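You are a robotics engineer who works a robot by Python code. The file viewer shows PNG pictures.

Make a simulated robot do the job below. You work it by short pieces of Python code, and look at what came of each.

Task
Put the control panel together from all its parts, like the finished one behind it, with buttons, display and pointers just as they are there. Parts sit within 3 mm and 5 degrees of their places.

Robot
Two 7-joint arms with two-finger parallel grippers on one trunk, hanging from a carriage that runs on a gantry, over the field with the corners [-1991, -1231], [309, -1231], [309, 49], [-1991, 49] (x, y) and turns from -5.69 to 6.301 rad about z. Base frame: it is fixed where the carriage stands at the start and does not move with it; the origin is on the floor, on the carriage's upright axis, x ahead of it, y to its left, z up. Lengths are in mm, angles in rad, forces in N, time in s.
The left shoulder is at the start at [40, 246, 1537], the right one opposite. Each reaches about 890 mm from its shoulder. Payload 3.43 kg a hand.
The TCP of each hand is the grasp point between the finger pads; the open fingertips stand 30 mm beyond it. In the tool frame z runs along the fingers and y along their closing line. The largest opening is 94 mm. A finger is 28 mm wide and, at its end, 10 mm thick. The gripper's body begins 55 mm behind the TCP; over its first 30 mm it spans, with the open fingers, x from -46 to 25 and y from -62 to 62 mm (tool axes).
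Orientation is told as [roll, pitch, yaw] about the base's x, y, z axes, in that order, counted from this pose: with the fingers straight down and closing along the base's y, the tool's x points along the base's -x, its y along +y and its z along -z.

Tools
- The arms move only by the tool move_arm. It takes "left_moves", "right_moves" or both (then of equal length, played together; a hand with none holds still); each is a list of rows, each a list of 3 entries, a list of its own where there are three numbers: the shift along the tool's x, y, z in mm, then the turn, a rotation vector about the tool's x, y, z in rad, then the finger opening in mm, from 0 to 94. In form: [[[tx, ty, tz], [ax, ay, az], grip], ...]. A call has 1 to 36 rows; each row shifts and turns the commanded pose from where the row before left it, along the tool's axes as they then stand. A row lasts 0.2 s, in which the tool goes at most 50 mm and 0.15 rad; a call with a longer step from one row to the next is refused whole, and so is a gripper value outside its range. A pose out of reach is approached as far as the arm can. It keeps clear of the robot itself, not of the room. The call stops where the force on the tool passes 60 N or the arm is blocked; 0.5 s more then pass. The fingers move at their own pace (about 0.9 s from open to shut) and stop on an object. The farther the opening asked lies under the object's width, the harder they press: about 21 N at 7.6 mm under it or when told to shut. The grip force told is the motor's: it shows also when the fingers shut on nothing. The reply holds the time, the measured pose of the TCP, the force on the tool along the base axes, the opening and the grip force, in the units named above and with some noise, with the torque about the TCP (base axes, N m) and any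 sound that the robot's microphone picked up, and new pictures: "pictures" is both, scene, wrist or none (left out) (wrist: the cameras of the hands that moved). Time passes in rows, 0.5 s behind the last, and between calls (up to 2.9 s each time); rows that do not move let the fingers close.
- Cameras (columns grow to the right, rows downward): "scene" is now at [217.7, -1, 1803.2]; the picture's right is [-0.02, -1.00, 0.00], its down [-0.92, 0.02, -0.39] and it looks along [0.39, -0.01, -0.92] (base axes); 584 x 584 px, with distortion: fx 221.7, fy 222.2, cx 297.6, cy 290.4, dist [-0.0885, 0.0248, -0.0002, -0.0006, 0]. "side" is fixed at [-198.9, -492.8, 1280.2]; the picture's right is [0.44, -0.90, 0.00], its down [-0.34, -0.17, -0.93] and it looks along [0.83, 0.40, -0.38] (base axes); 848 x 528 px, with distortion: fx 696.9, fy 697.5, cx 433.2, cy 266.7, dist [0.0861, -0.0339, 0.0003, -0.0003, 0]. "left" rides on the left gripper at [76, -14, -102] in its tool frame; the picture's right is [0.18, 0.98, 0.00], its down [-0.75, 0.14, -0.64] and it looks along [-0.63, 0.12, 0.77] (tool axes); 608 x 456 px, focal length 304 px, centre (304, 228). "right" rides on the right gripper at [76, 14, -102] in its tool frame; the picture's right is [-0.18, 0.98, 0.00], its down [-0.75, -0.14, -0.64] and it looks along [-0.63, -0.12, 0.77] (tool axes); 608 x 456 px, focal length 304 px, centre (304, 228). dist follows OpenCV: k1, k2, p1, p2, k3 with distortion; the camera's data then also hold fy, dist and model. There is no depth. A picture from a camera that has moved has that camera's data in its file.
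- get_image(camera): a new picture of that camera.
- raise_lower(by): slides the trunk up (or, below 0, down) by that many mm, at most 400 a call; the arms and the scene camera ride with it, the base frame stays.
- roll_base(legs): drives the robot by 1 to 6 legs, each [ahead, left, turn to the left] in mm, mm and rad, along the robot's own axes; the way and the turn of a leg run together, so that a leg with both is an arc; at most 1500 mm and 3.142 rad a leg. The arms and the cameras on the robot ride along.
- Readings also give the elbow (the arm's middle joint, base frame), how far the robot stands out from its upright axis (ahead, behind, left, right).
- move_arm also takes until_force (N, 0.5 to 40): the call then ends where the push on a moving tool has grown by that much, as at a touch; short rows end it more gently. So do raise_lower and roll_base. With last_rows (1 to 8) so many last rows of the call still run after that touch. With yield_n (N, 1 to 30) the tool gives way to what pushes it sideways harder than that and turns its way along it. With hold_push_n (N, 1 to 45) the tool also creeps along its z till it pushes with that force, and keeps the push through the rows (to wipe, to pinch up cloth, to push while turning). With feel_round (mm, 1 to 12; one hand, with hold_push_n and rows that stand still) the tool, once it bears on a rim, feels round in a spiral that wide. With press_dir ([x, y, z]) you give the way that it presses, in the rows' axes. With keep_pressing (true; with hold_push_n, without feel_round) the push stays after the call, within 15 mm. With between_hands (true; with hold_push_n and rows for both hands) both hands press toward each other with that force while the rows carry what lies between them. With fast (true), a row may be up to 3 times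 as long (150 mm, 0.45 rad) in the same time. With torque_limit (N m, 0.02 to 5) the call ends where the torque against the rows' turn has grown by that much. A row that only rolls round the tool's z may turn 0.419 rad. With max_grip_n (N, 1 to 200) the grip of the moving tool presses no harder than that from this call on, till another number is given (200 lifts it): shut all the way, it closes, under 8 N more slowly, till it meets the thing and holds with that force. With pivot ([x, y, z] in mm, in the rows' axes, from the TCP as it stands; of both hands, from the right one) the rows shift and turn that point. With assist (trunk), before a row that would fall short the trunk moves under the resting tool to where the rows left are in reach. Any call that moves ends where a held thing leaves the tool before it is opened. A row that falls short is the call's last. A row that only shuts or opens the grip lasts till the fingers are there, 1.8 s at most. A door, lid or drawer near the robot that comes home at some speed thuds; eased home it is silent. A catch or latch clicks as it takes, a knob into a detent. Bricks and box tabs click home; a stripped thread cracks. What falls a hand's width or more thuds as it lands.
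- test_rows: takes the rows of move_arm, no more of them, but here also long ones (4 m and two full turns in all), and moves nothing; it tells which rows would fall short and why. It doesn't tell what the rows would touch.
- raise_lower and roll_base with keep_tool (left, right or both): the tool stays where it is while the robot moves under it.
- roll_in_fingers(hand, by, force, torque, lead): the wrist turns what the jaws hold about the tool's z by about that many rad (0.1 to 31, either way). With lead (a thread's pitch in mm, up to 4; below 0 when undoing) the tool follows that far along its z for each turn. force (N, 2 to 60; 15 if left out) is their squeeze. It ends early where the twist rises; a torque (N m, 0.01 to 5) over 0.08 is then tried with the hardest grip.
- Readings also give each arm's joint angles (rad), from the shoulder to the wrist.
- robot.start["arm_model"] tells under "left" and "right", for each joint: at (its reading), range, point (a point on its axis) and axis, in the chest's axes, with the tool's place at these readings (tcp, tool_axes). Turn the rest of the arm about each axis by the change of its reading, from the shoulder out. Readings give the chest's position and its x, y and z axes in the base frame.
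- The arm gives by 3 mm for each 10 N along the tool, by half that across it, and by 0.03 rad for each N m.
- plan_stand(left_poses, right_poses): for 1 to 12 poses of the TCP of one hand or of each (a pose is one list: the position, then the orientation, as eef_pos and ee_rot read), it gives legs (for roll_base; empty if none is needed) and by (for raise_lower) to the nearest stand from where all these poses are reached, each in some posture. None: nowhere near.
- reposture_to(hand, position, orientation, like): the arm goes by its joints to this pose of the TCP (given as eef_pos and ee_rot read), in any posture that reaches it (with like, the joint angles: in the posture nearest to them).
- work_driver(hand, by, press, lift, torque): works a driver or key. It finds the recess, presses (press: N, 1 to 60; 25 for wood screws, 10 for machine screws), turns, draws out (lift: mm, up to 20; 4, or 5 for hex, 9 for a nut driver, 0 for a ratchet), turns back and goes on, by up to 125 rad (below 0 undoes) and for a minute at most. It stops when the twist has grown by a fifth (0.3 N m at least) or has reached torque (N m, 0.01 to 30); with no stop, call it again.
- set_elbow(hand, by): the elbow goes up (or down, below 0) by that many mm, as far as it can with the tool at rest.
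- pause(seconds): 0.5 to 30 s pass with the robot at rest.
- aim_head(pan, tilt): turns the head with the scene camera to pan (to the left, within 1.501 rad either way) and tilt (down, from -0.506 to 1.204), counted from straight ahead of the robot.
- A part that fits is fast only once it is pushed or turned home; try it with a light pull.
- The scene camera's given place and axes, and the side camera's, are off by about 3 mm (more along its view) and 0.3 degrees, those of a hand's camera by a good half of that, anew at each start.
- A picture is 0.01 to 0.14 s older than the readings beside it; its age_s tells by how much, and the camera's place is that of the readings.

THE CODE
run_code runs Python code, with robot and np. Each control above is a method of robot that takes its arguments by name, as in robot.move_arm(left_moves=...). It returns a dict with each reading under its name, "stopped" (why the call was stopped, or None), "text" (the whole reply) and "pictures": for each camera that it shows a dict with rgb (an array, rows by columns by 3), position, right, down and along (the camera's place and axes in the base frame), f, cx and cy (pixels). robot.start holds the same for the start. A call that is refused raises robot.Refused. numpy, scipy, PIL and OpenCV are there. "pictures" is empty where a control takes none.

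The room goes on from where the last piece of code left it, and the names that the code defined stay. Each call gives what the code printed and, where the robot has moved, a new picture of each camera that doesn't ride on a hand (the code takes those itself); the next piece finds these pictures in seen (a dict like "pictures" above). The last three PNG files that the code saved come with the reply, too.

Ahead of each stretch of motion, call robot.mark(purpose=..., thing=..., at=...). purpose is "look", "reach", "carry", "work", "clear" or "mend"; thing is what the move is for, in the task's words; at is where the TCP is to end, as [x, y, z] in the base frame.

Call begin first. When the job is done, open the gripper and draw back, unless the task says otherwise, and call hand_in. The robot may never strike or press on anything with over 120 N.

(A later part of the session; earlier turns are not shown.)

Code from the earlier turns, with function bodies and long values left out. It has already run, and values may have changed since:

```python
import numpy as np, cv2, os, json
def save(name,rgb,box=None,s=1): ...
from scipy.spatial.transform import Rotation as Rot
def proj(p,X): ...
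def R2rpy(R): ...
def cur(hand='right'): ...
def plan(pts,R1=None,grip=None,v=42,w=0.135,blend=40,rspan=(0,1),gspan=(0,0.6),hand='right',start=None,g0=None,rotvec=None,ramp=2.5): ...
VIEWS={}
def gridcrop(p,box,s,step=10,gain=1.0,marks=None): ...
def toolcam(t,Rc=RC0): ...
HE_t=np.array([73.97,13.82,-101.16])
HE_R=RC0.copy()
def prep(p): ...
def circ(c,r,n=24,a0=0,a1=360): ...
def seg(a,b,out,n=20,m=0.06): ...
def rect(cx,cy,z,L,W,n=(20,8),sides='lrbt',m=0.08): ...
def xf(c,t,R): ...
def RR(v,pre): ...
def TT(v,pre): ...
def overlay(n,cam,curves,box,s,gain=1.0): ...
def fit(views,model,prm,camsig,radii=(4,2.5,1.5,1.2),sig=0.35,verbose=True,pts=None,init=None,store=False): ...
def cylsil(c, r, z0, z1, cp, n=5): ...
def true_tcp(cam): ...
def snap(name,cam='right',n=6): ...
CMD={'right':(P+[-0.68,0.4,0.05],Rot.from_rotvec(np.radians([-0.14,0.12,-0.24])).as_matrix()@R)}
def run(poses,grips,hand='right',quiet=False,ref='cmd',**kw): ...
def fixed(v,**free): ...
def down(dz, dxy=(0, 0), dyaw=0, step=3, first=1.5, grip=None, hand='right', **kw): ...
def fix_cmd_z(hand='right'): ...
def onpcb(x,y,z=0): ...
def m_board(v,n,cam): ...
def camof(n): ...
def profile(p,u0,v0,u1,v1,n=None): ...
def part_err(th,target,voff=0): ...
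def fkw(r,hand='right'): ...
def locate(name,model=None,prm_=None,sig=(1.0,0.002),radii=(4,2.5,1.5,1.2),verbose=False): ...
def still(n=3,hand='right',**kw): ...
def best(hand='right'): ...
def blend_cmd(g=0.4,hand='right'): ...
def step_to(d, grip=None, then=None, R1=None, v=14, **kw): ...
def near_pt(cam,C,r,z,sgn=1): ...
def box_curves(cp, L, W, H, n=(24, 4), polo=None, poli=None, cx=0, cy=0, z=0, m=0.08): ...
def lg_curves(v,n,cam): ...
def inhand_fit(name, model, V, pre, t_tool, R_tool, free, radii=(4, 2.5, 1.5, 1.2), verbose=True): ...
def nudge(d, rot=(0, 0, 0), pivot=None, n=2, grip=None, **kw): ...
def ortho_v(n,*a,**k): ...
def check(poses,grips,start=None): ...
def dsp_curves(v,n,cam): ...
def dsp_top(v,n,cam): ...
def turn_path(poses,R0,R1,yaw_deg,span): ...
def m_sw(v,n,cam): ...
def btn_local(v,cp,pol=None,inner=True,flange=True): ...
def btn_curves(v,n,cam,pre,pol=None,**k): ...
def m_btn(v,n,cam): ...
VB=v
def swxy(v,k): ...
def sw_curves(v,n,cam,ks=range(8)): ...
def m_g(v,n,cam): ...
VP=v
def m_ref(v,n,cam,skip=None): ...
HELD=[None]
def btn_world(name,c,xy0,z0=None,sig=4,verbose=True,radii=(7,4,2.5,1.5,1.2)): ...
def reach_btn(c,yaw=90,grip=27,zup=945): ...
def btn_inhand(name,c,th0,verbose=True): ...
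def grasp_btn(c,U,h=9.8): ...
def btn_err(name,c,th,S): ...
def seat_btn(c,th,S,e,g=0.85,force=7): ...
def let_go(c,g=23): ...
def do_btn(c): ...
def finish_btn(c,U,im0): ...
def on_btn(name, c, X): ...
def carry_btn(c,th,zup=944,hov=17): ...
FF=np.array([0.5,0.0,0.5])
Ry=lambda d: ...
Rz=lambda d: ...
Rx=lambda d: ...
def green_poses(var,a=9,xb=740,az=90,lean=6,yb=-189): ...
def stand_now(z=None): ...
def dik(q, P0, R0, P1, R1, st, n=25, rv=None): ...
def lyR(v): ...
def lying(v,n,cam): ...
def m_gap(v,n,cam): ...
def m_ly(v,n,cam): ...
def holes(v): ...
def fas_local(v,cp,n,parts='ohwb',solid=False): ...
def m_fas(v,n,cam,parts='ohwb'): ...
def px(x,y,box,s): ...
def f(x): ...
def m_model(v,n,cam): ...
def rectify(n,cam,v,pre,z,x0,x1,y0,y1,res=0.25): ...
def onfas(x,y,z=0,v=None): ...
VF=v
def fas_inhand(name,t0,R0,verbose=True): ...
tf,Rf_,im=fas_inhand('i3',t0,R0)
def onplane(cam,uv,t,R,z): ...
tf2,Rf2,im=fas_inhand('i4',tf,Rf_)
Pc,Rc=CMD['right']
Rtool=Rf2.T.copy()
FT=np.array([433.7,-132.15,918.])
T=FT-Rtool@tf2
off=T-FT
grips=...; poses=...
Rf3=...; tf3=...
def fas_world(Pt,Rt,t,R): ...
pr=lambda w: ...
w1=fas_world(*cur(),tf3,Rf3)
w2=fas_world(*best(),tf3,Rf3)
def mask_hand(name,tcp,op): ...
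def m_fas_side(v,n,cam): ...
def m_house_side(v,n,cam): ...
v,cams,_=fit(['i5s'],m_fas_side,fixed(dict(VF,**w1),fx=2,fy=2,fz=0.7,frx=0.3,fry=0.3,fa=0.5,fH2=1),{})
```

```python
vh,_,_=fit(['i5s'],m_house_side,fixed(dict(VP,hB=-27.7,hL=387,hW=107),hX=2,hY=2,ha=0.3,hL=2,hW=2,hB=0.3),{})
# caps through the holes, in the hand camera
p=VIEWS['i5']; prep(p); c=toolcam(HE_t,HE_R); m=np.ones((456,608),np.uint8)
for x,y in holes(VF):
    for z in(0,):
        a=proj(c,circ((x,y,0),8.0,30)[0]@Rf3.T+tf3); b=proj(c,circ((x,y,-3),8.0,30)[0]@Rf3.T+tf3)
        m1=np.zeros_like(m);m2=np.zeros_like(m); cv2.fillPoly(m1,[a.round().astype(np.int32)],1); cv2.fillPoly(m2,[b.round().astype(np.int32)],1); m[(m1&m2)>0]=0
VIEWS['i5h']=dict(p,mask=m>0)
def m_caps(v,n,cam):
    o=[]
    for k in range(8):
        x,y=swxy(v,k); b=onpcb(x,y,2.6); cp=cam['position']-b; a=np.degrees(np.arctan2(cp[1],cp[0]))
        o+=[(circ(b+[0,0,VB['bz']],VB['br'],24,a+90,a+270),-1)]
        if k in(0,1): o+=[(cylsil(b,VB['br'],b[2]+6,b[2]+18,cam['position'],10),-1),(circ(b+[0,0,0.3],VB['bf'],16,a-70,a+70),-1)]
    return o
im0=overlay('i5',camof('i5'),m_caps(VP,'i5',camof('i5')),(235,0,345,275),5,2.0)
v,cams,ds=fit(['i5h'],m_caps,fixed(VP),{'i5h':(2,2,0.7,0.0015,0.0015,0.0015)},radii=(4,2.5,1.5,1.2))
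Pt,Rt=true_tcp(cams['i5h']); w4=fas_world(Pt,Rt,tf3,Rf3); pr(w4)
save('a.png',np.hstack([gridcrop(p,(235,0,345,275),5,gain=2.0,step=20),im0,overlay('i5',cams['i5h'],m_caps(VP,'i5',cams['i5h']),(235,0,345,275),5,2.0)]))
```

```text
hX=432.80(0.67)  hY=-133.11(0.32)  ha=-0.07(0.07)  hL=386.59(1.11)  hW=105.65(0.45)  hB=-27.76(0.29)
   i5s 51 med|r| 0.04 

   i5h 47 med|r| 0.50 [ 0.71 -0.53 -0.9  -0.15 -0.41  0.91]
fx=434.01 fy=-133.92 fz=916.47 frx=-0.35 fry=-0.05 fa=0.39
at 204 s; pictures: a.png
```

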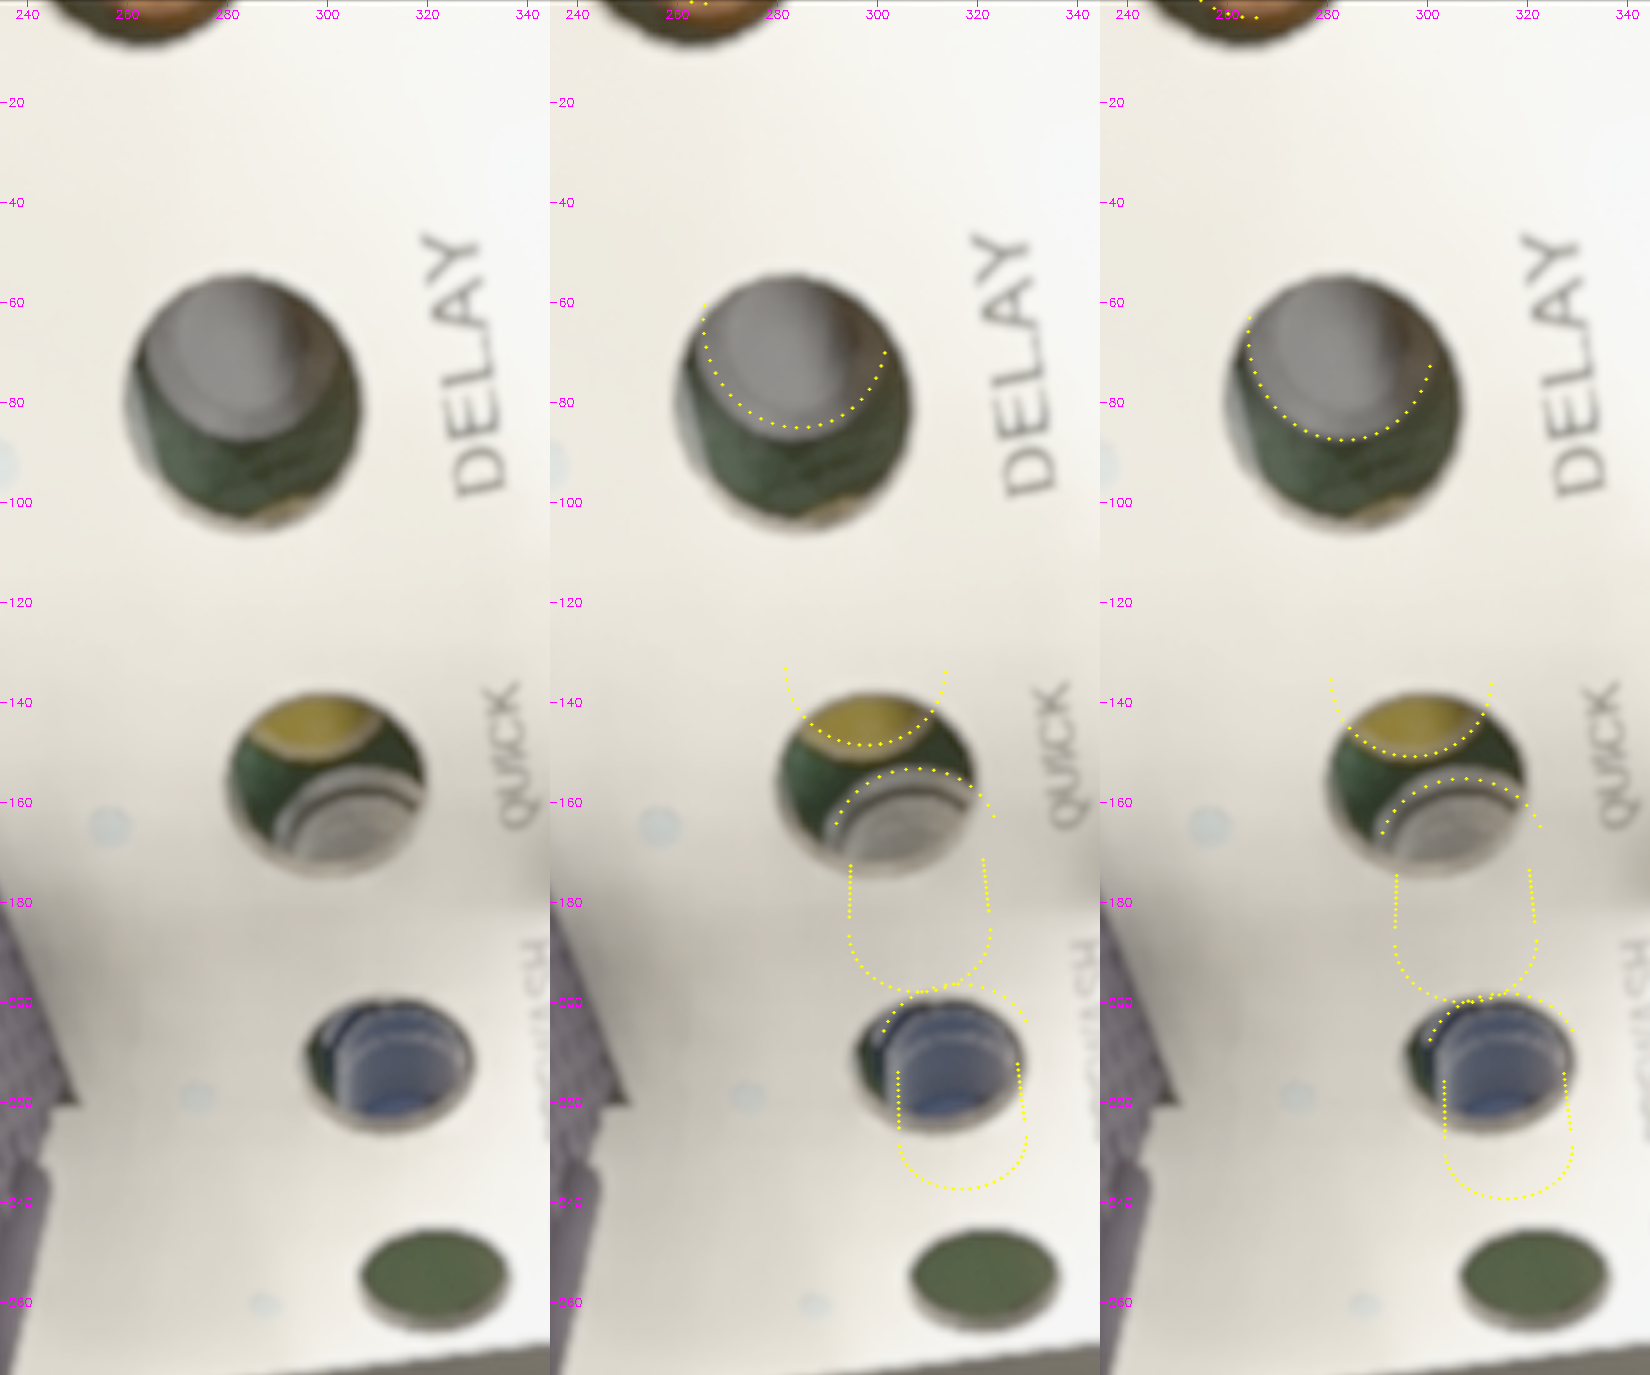

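```python
r=nudge((-0.2,1.9,-9.5),(0.37,0.1,-0.38),pivot=tf3,n=3)
def fas_check(nm,show_=True):
    global tf3,Rf3
    snap(nm,n=8); snap(nm+'s','side',n=12)
    tfn,Rfn,im=fas_inhand(nm,tf3,Rf3,verbose=False); print('slip',tfn-tf3,np.degrees(Rot.from_matrix(Rfn@Rf3.T).as_rotvec()))
    w1=fas_world(*cur(),tfn,Rfn); pr(w1); mask_hand(nm+'s',cur(),62.8)
    v,cams,_=fit([nm+'s'],m_fas_side,fixed(dict(VF,**w1,fH2=25),fx=2,fy=2,fz=0.7,frx=0.3,fry=0.3,fa=0.5),{},verbose=False); pr(v)
    print('side: fascia - housing',v['fx']+v['fox']-vh['hX'],v['fy']+v['foy']-vh['hY'],v['fa']-vh['ha'])
    p=VIEWS[nm]; prep(p); VIEWS[nm+'h']=dict(p,mask=VIEWS['i5h']['mask'])
    def m_tops(v,n,cam):
        o=[]
        for k in range(8):
            x,y=swxy(v,k); b=onpcb(x,y,2.6); cp=cam['position']-b; a=np.degrees(np.arctan2(cp[1],cp[0]))
            o+=[(circ(b+[0,0,VB['bz']],VB['br'],24,a+90,a+270),-1)]
        return o
    _,c2,_=fit([nm+'h'],m_tops,fixed(VP),{nm+'h':(2,2,0.5,0.0015,0.0015,0.0015)},verbose=False); w4=fas_world(*true_tcp(c2[nm+'h']),tfn,Rfn)
    print('hand: fascia - board',w4['fx']-VP['px'],w4['fy']-VP['py'],w4['fz'])
    save('a.png',overlay(nm+'s',cams[nm+'s'],[],(220,230,520,510),4,1.0) if False else gridcrop(VIEWS[nm+'s'],(220,230,520,510),4,step=20))
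    save('b.png',overlay(nm,c2[nm+'h'],m_tops(VP,nm,c2[nm+'h']),(100,0,400,275),4,1.6))
    return v,w4
v,w4=fas_check('i6')
```

```text
t 205.3 P [ 473.1 -157.6  931.9] rpy [  0.    -0.29 179.68] F [-0.4, 0.4, -2.4] M [-0.05, -0.1, 0.01] open 62.8 grip 20.7 stop None
   rows 3 to target [ 0.29 -1.62 -0.27] [0.03 0.08 0.24] to cmd [ 0.29 -1.62 -0.27] [0.03 0.08 0.24] q [0.658, 0.665, -1.925, 2.196, -1.143, -1.108, 1.14] chest z 1467.0
slip [ 0.   -0.06  0.06] [-0.02  0.03  0.01]
fx=433.48 fy=-132.02 fz=908.44 frx=0.26 fry=0.23 fa=-0.15
fx=432.45 fy=-132.55 fz=908.62 frx=0.04 fry=-0.09 fa=-0.28
side: fascia - housing -0.13855627242941182 0.8956509075815973 -0.20974144196642752
hand: fascia - board -0.305985479152298 0.47934945207782675 907.4386973363899
at 205 s; pictures: scene, side, a.png, b.png
```

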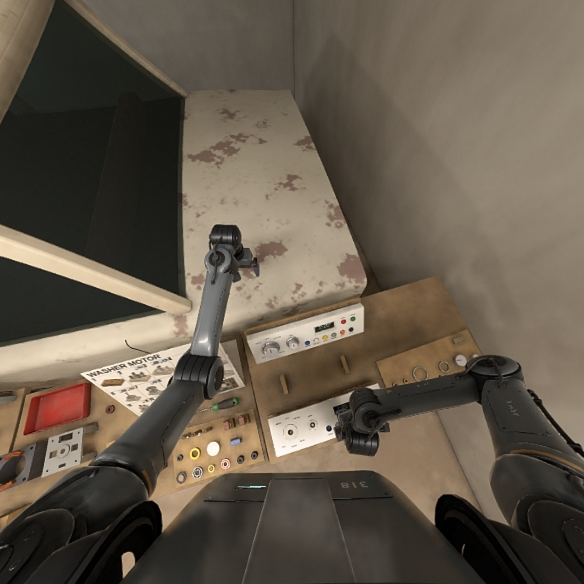

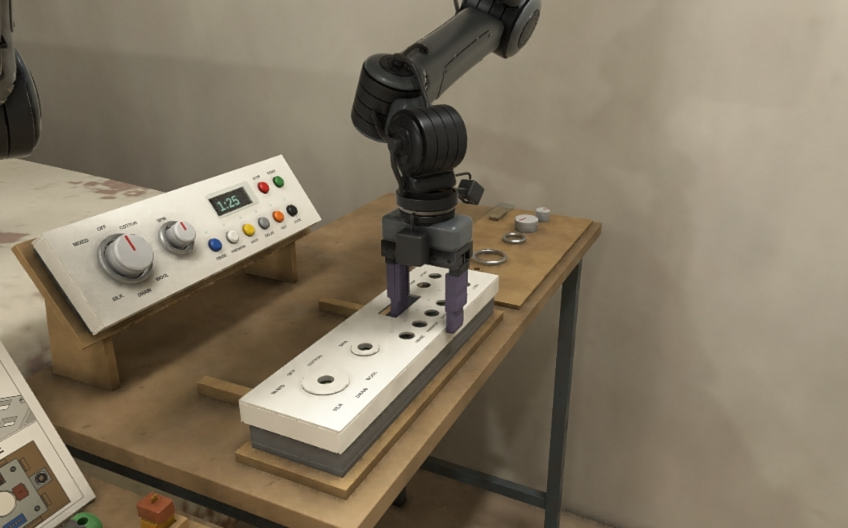

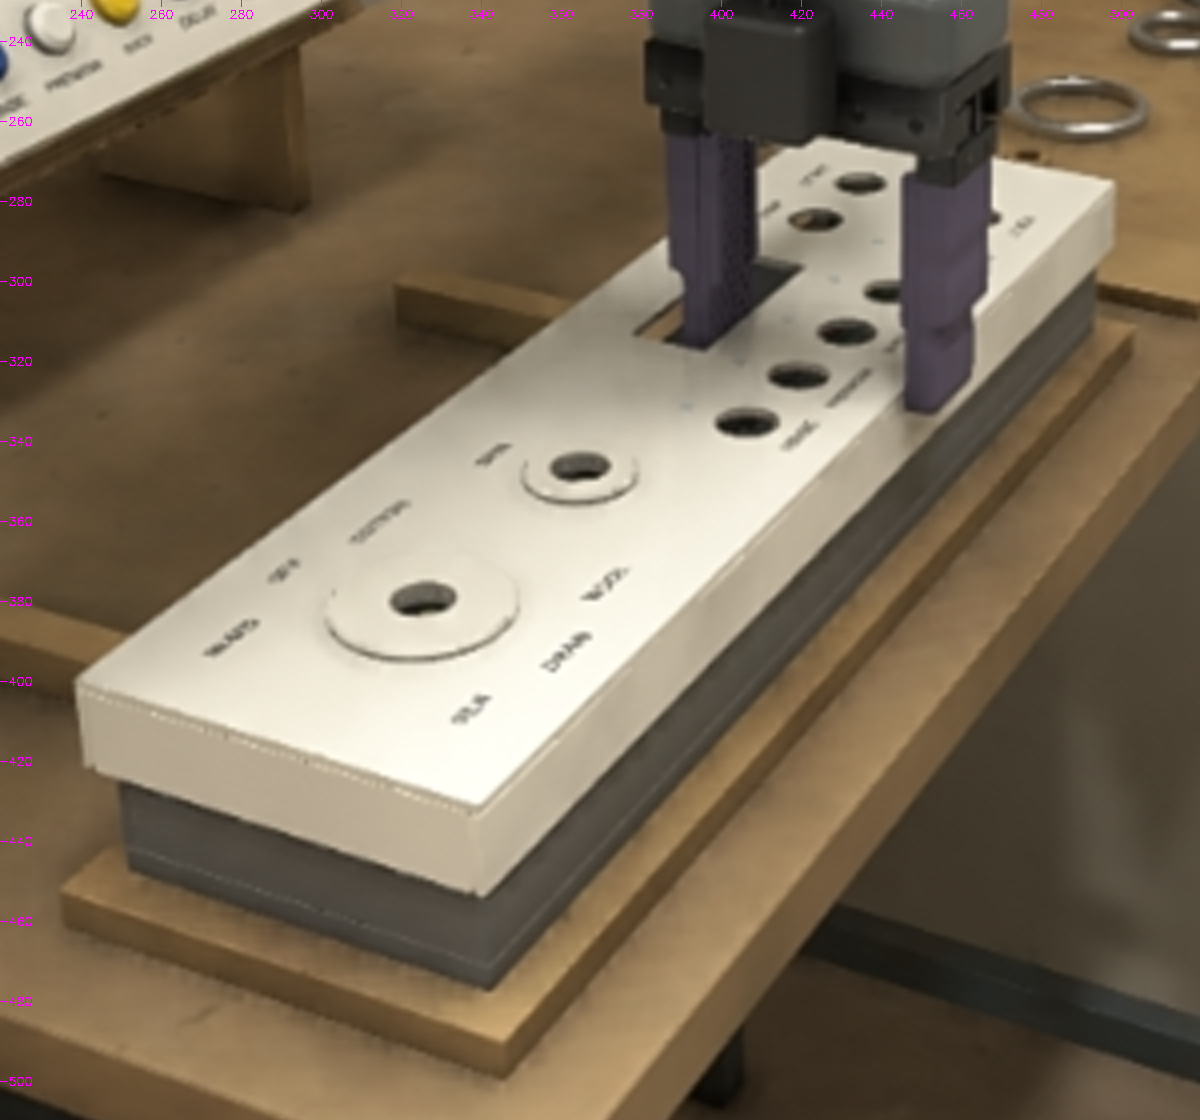

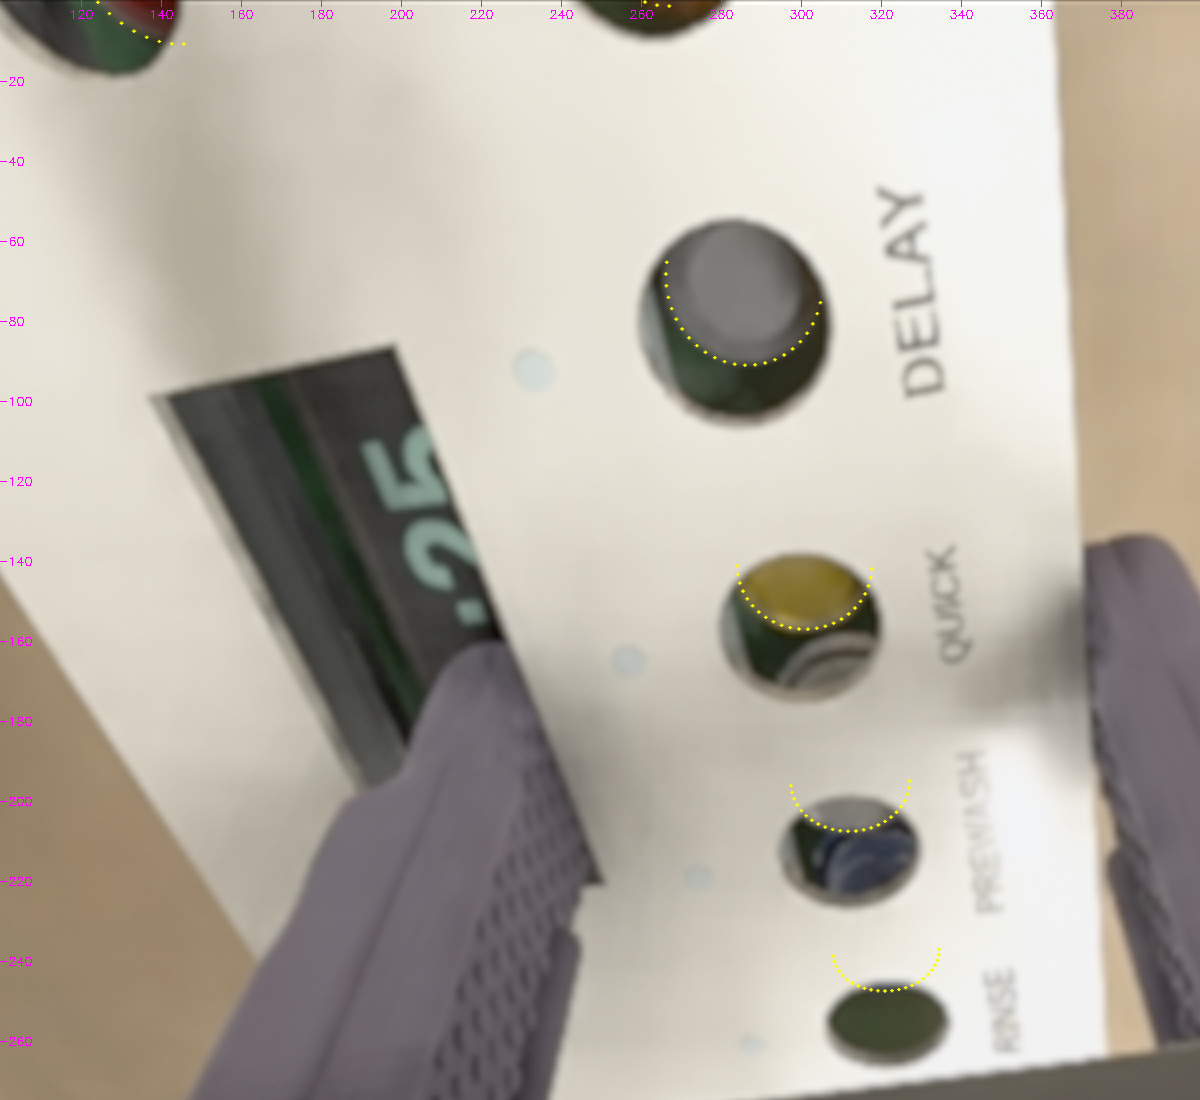

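```python
r=down(24.5,(0.15,-0.45),dyaw=0.14,step=2.5,first=1.2,until_force=9)
if r['stopped']: fix_cmd_z()
print(r['text'][-600:])
v,w4=fas_check('i7')
```

```text
t 208.0 P [ 474.3 -156.   911.6] rpy [  0.06  -0.34 179.85] F [2.1, -0.8, -4.4] M [0.06, -0.13, 0.11] open 62.8 grip 21.0 stop stopped in row 11 (right hand): the force on the tool changed by as much as was asked; the commanded pose now lies on the row's line, as far along as the tool got
   >> heard: snap
   >> stopped in row 11 (right hand): the force on the tool changed by as much as was asked; the commanded pose now lies on the row's line, as far along as the tool got
   rows 11 to target [1.34 0.43 3.93] [-0.03  0.14  0.27] to cmd [1.34 0.43 3.93] [-0.03  0.14  0.27] q [0.677, 0.67, -1.99, 2.145, -0.965, -1.096, 0.993] chest z 1466.9
99, 2.145, -0.965, -1.096, 0.993]
right_elbow: [777.4, -119.6, 1237.8]
right joints allow a turn about the tool's z of: [5.585, -4.538]
trunk travel left (down, up): [-619.0, 162.0]
robot x, y, heading: [303.1, -204.2, 1.299]
stands out: [641.0, 94.0, 306.0, 511.0]
chest position: [305.3, -202.1, 1466.9]
chest axes: [[0.2684, 0.9633, 0.0], [-0.9633, 0.2684, -0.0003], [-0.0003, 0.0001, 1.0]]
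head pan, tilt: [-0.017, 1.176]
heard: snap
stopped in row 11 (right hand): the force on the tool changed by as much as was asked; the commanded pose now lies on the row's line, as far along as the tool got
slip [ 0.11 -0.07  0.5 ] [-0.38  0.12  0.03]
fx=434.69 fy=-130.56 fz=887.72 frx=-0.15 fry=0.20 fa=0.01
fx=434.02 fy=-132.45 fz=888.27 frx=-0.15 fry=-0.07 fa=-0.21
side: fascia - housing 1.429888175834435 0.998638919301527 -0.1442682175971989
hand: fascia - board 0.7720807433253754 2.2042369876970156 887.7088260037244
at 208 s; pictures: scene, side, a.png, b.png
```

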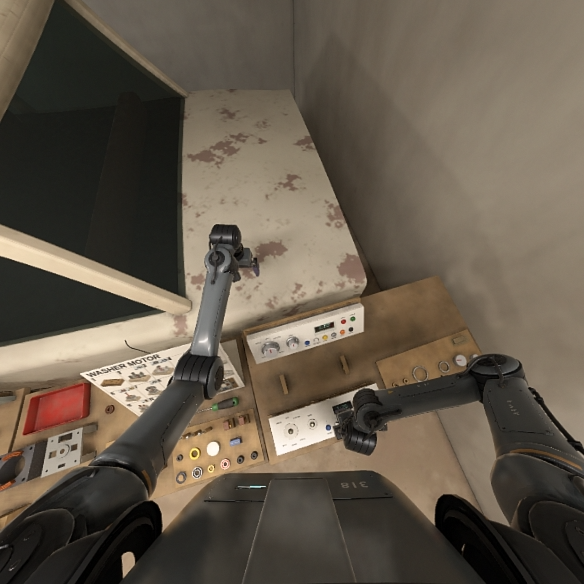

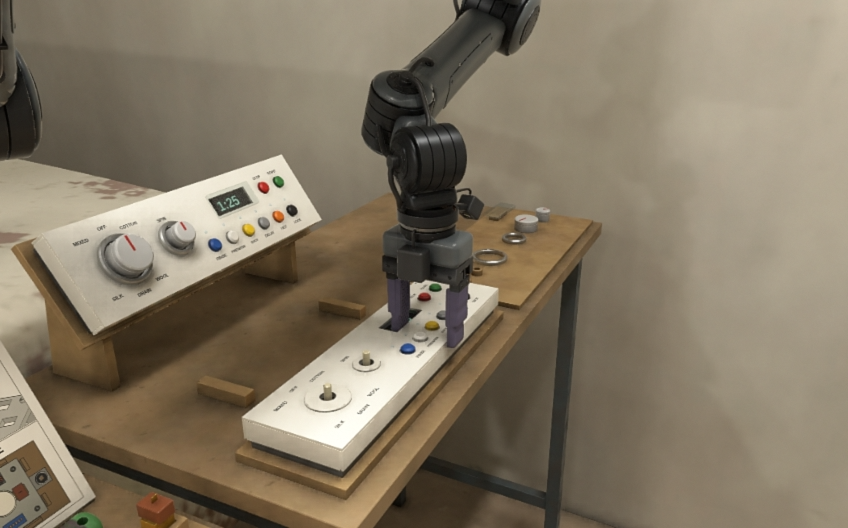

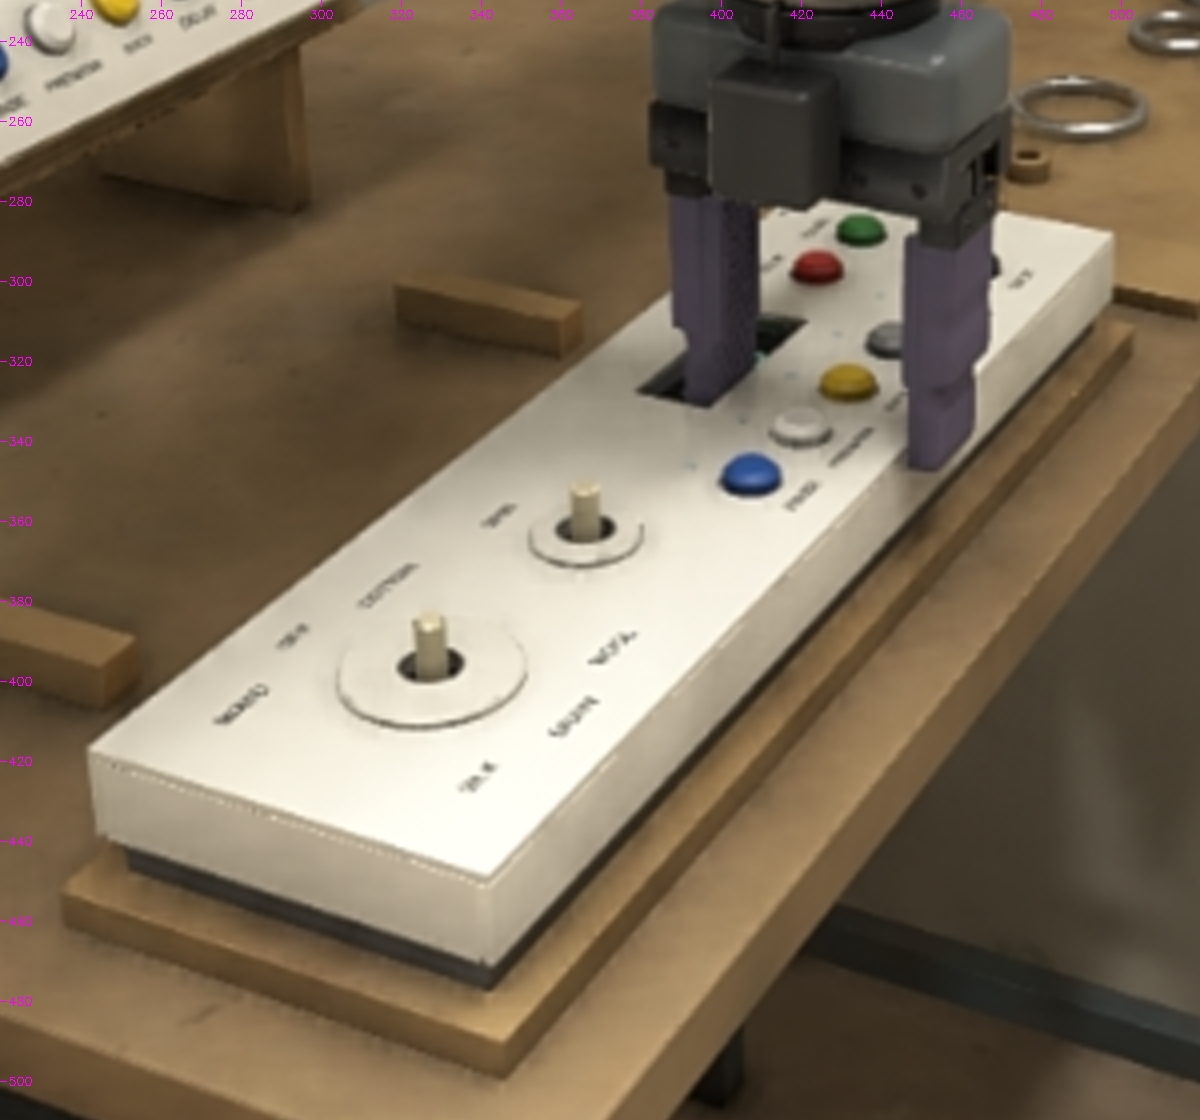

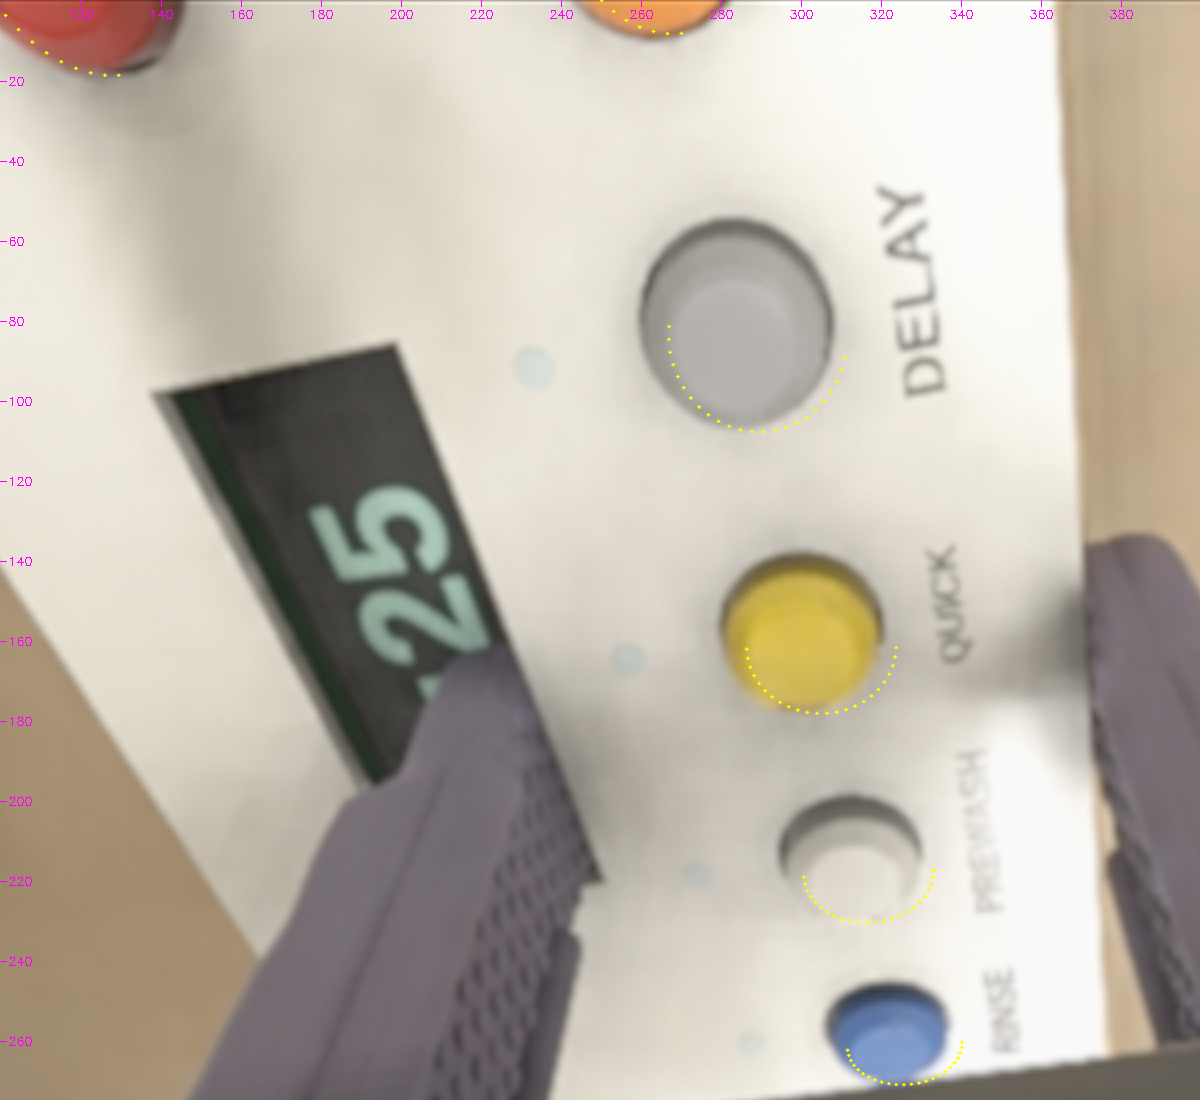

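```python
Pc,Rc=CMD['right']; robot.mark(purpose='work',thing='fascia',at=(Pc+[0,0,1]).round(1).tolist())
r=run([(Pc+[0,0,1.0],Rc)]*4,[0]*4)
print([l for l in r['text'].split('\n') if 'force' in l and 'right' in l])
v,w4=fas_check('i8')
fit(['i8s'],m_house_side,fixed(dict(vh),hZ=2),{});
```

```text
t 208.9 P [ 474.3 -156.   911.7] rpy [  0.06  -0.23 179.85] F [4.2, -1.1, -3.7] M [-0.38, 0.0, -0.01] open 62.8 grip 21.8 stop None
   rows 4 to target [ 1.34  0.43 -0.9 ] [-0.03  0.02  0.27] to cmd [ 1.34  0.43 -0.9 ] [-0.03  0.02  0.27] q [0.675, 0.668, -1.986, 2.143, -0.972, -1.098, 0.998] chest z 1466.9
['right_ft_force: [4.2, -1.1, -3.7]', 'right_mean force: [2.35, -0.85, -6.45]', 'right_grasp_force: 21.8']
slip [ 0.11 -0.08  0.55] [-0.33  0.03  0.04]
fx=434.74 fy=-130.55 fz=887.69 frx=-0.10 fry=0.18 fa=0.00
fx=434.05 fy=-132.44 fz=888.24 frx=-0.14 fry=-0.07 fa=-0.22
side: fascia - housing 1.4647347850374786 0.999921470500766 -0.15211534009096733
hand: fascia - board 0.8896386456439132 2.1315720599462225 887.696968352438
hZ=880.43(0.17)
   i8s 39 med|r| 0.09
at 209 s; pictures: scene, side, a.png, b.png
```

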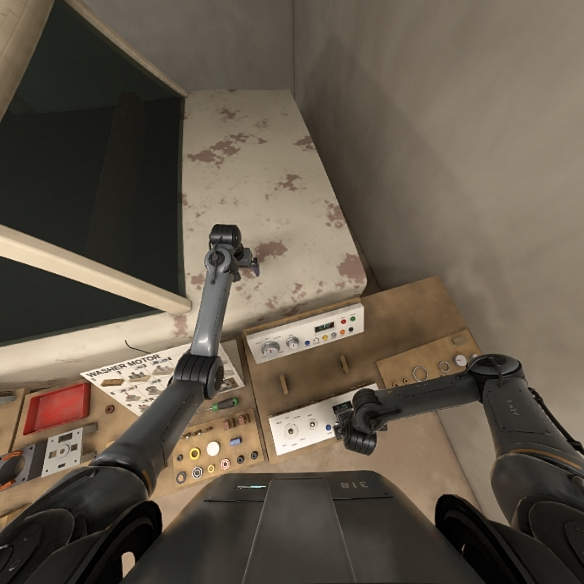

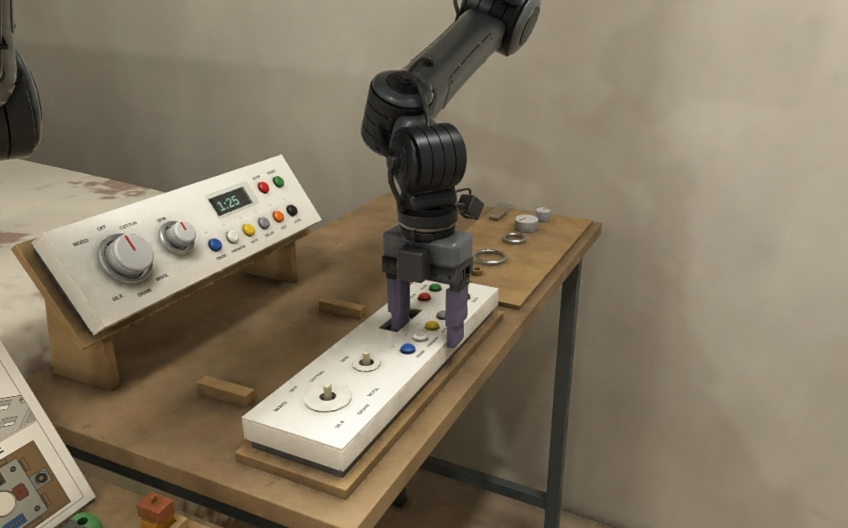

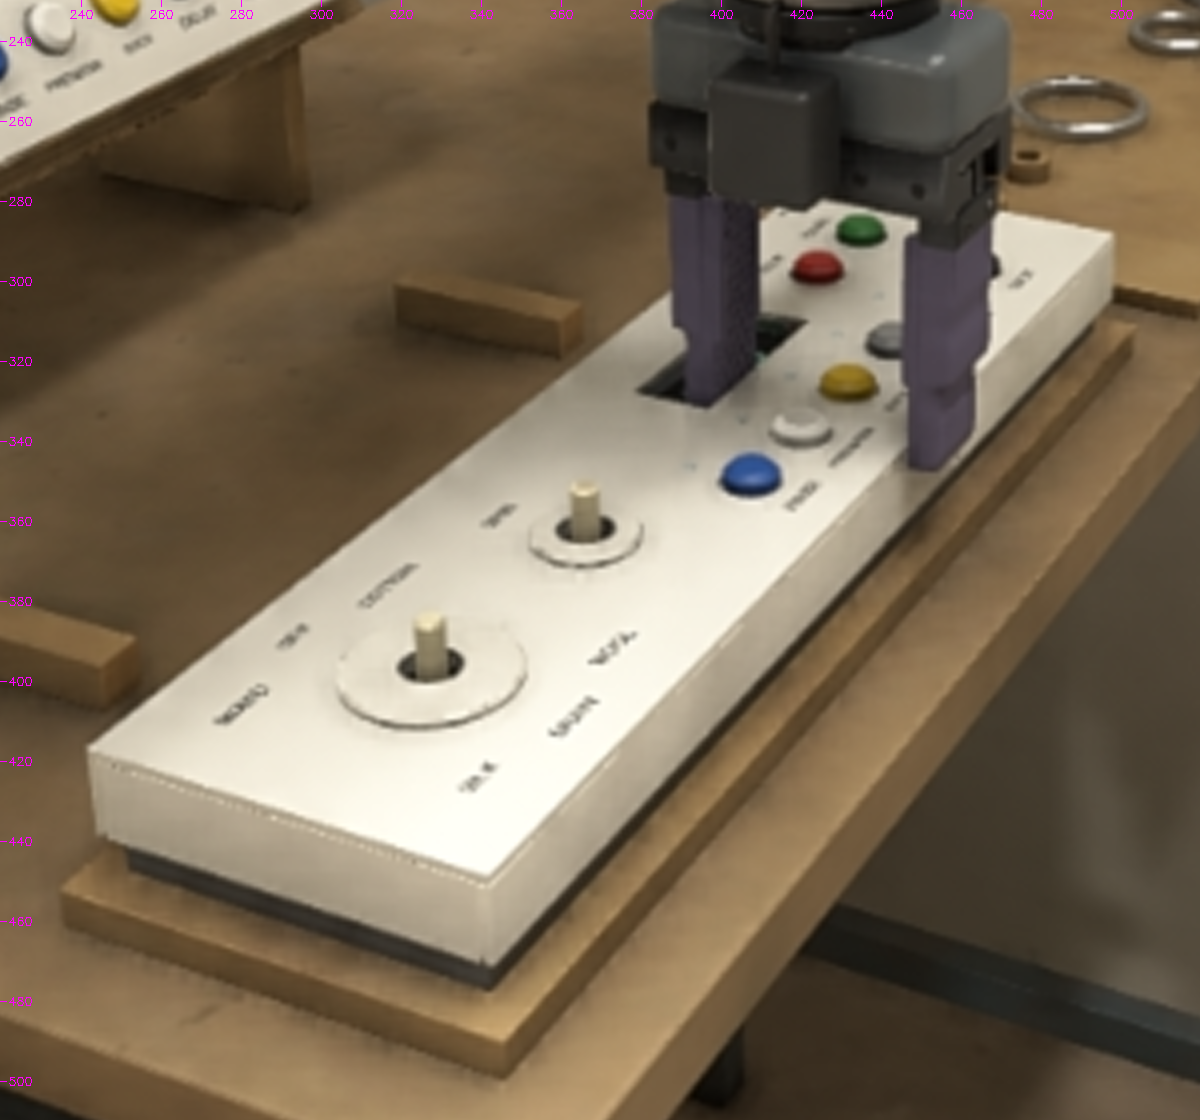

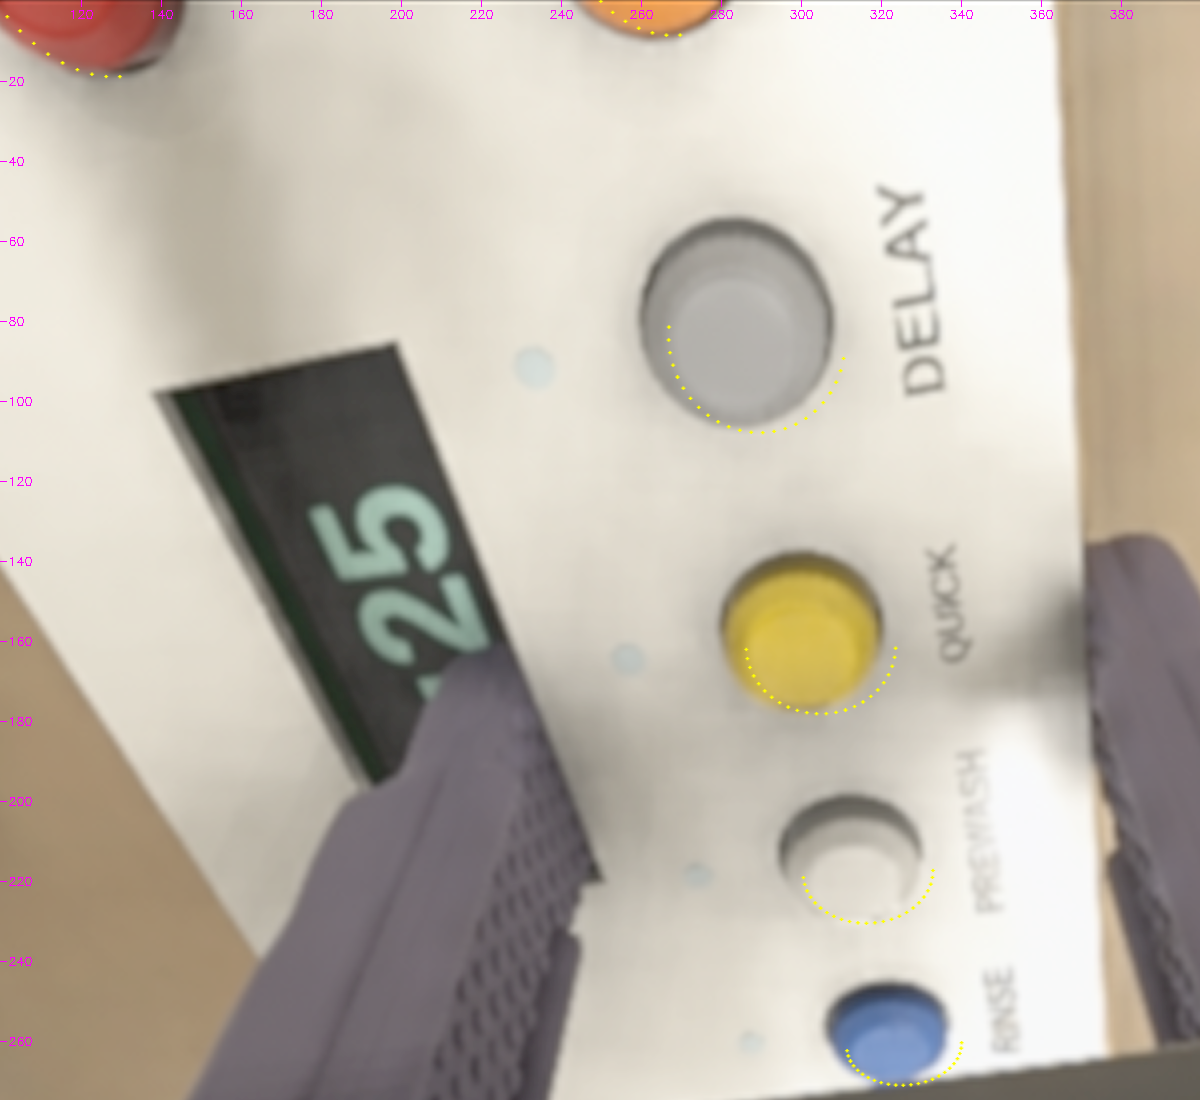

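```python
Pc,Rc=CMD['right']; robot.mark(purpose='clear',thing='fascia',at=(Pc-[0,0,1]).round(1).tolist())
r=run([(Pc-[0,0,1.2],Rc)],[71]); HELD[0]=None
snap('j0s','side',n=16); snap('j0c','scene',n=12)
Lc=np.array([[1040,-38,858.]]); ims=[]
for n,p in VIEWS.items():
    if n.endswith('_t') or n.endswith('h') or p['rgb'].shape[1]!=608: continue
    cam=camof(n); uv=proj(cam,Lc)[0]; z=(Lc[0]-cam['position'])@cam['along']
    if z>0 and 0<uv[0]<608 and 0<uv[1]<456 and not prep(p)['mask'][int(uv[1]),int(uv[0])]: print(n,uv.round(0),round(z))
save('a.png',VIEWS['f1']['rgb'],s=2)
q=proj(camof('j0s'),Lc)[0]; save('b.png',gridcrop(VIEWS['j0s'],(q[0]-35,q[1]-20,q[0]+60,q[1]+60),13,gain=1.0))
```

```text
t 209.8 P [ 471.1 -157.7  913.3] rpy [  0.06  -0.34 179.85] F [0.3, 0.9, -0.2] M [0.0, 0.0, -0.01] open 71.1 grip 0.1 stop None
   rows 1 to target [-1.86 -1.27  1.9 ] [-0.03  0.14  0.27] to cmd [-1.86 -1.27  1.9 ] [-0.03  0.14  0.27] q [0.674, 0.665, -1.983, 2.143, -0.979, -1.098, 1.005] chest z 1467.0
f1 [502.  24.] 127
f2 [531.  40.] 109
g6 [  3. 172.] 303
g7 [  3. 172.] 303
green1 [ 18. 347.] 294
green2 [  1. 370.] 279
at 210 s; pictures: scene, side, a.png, b.png
```

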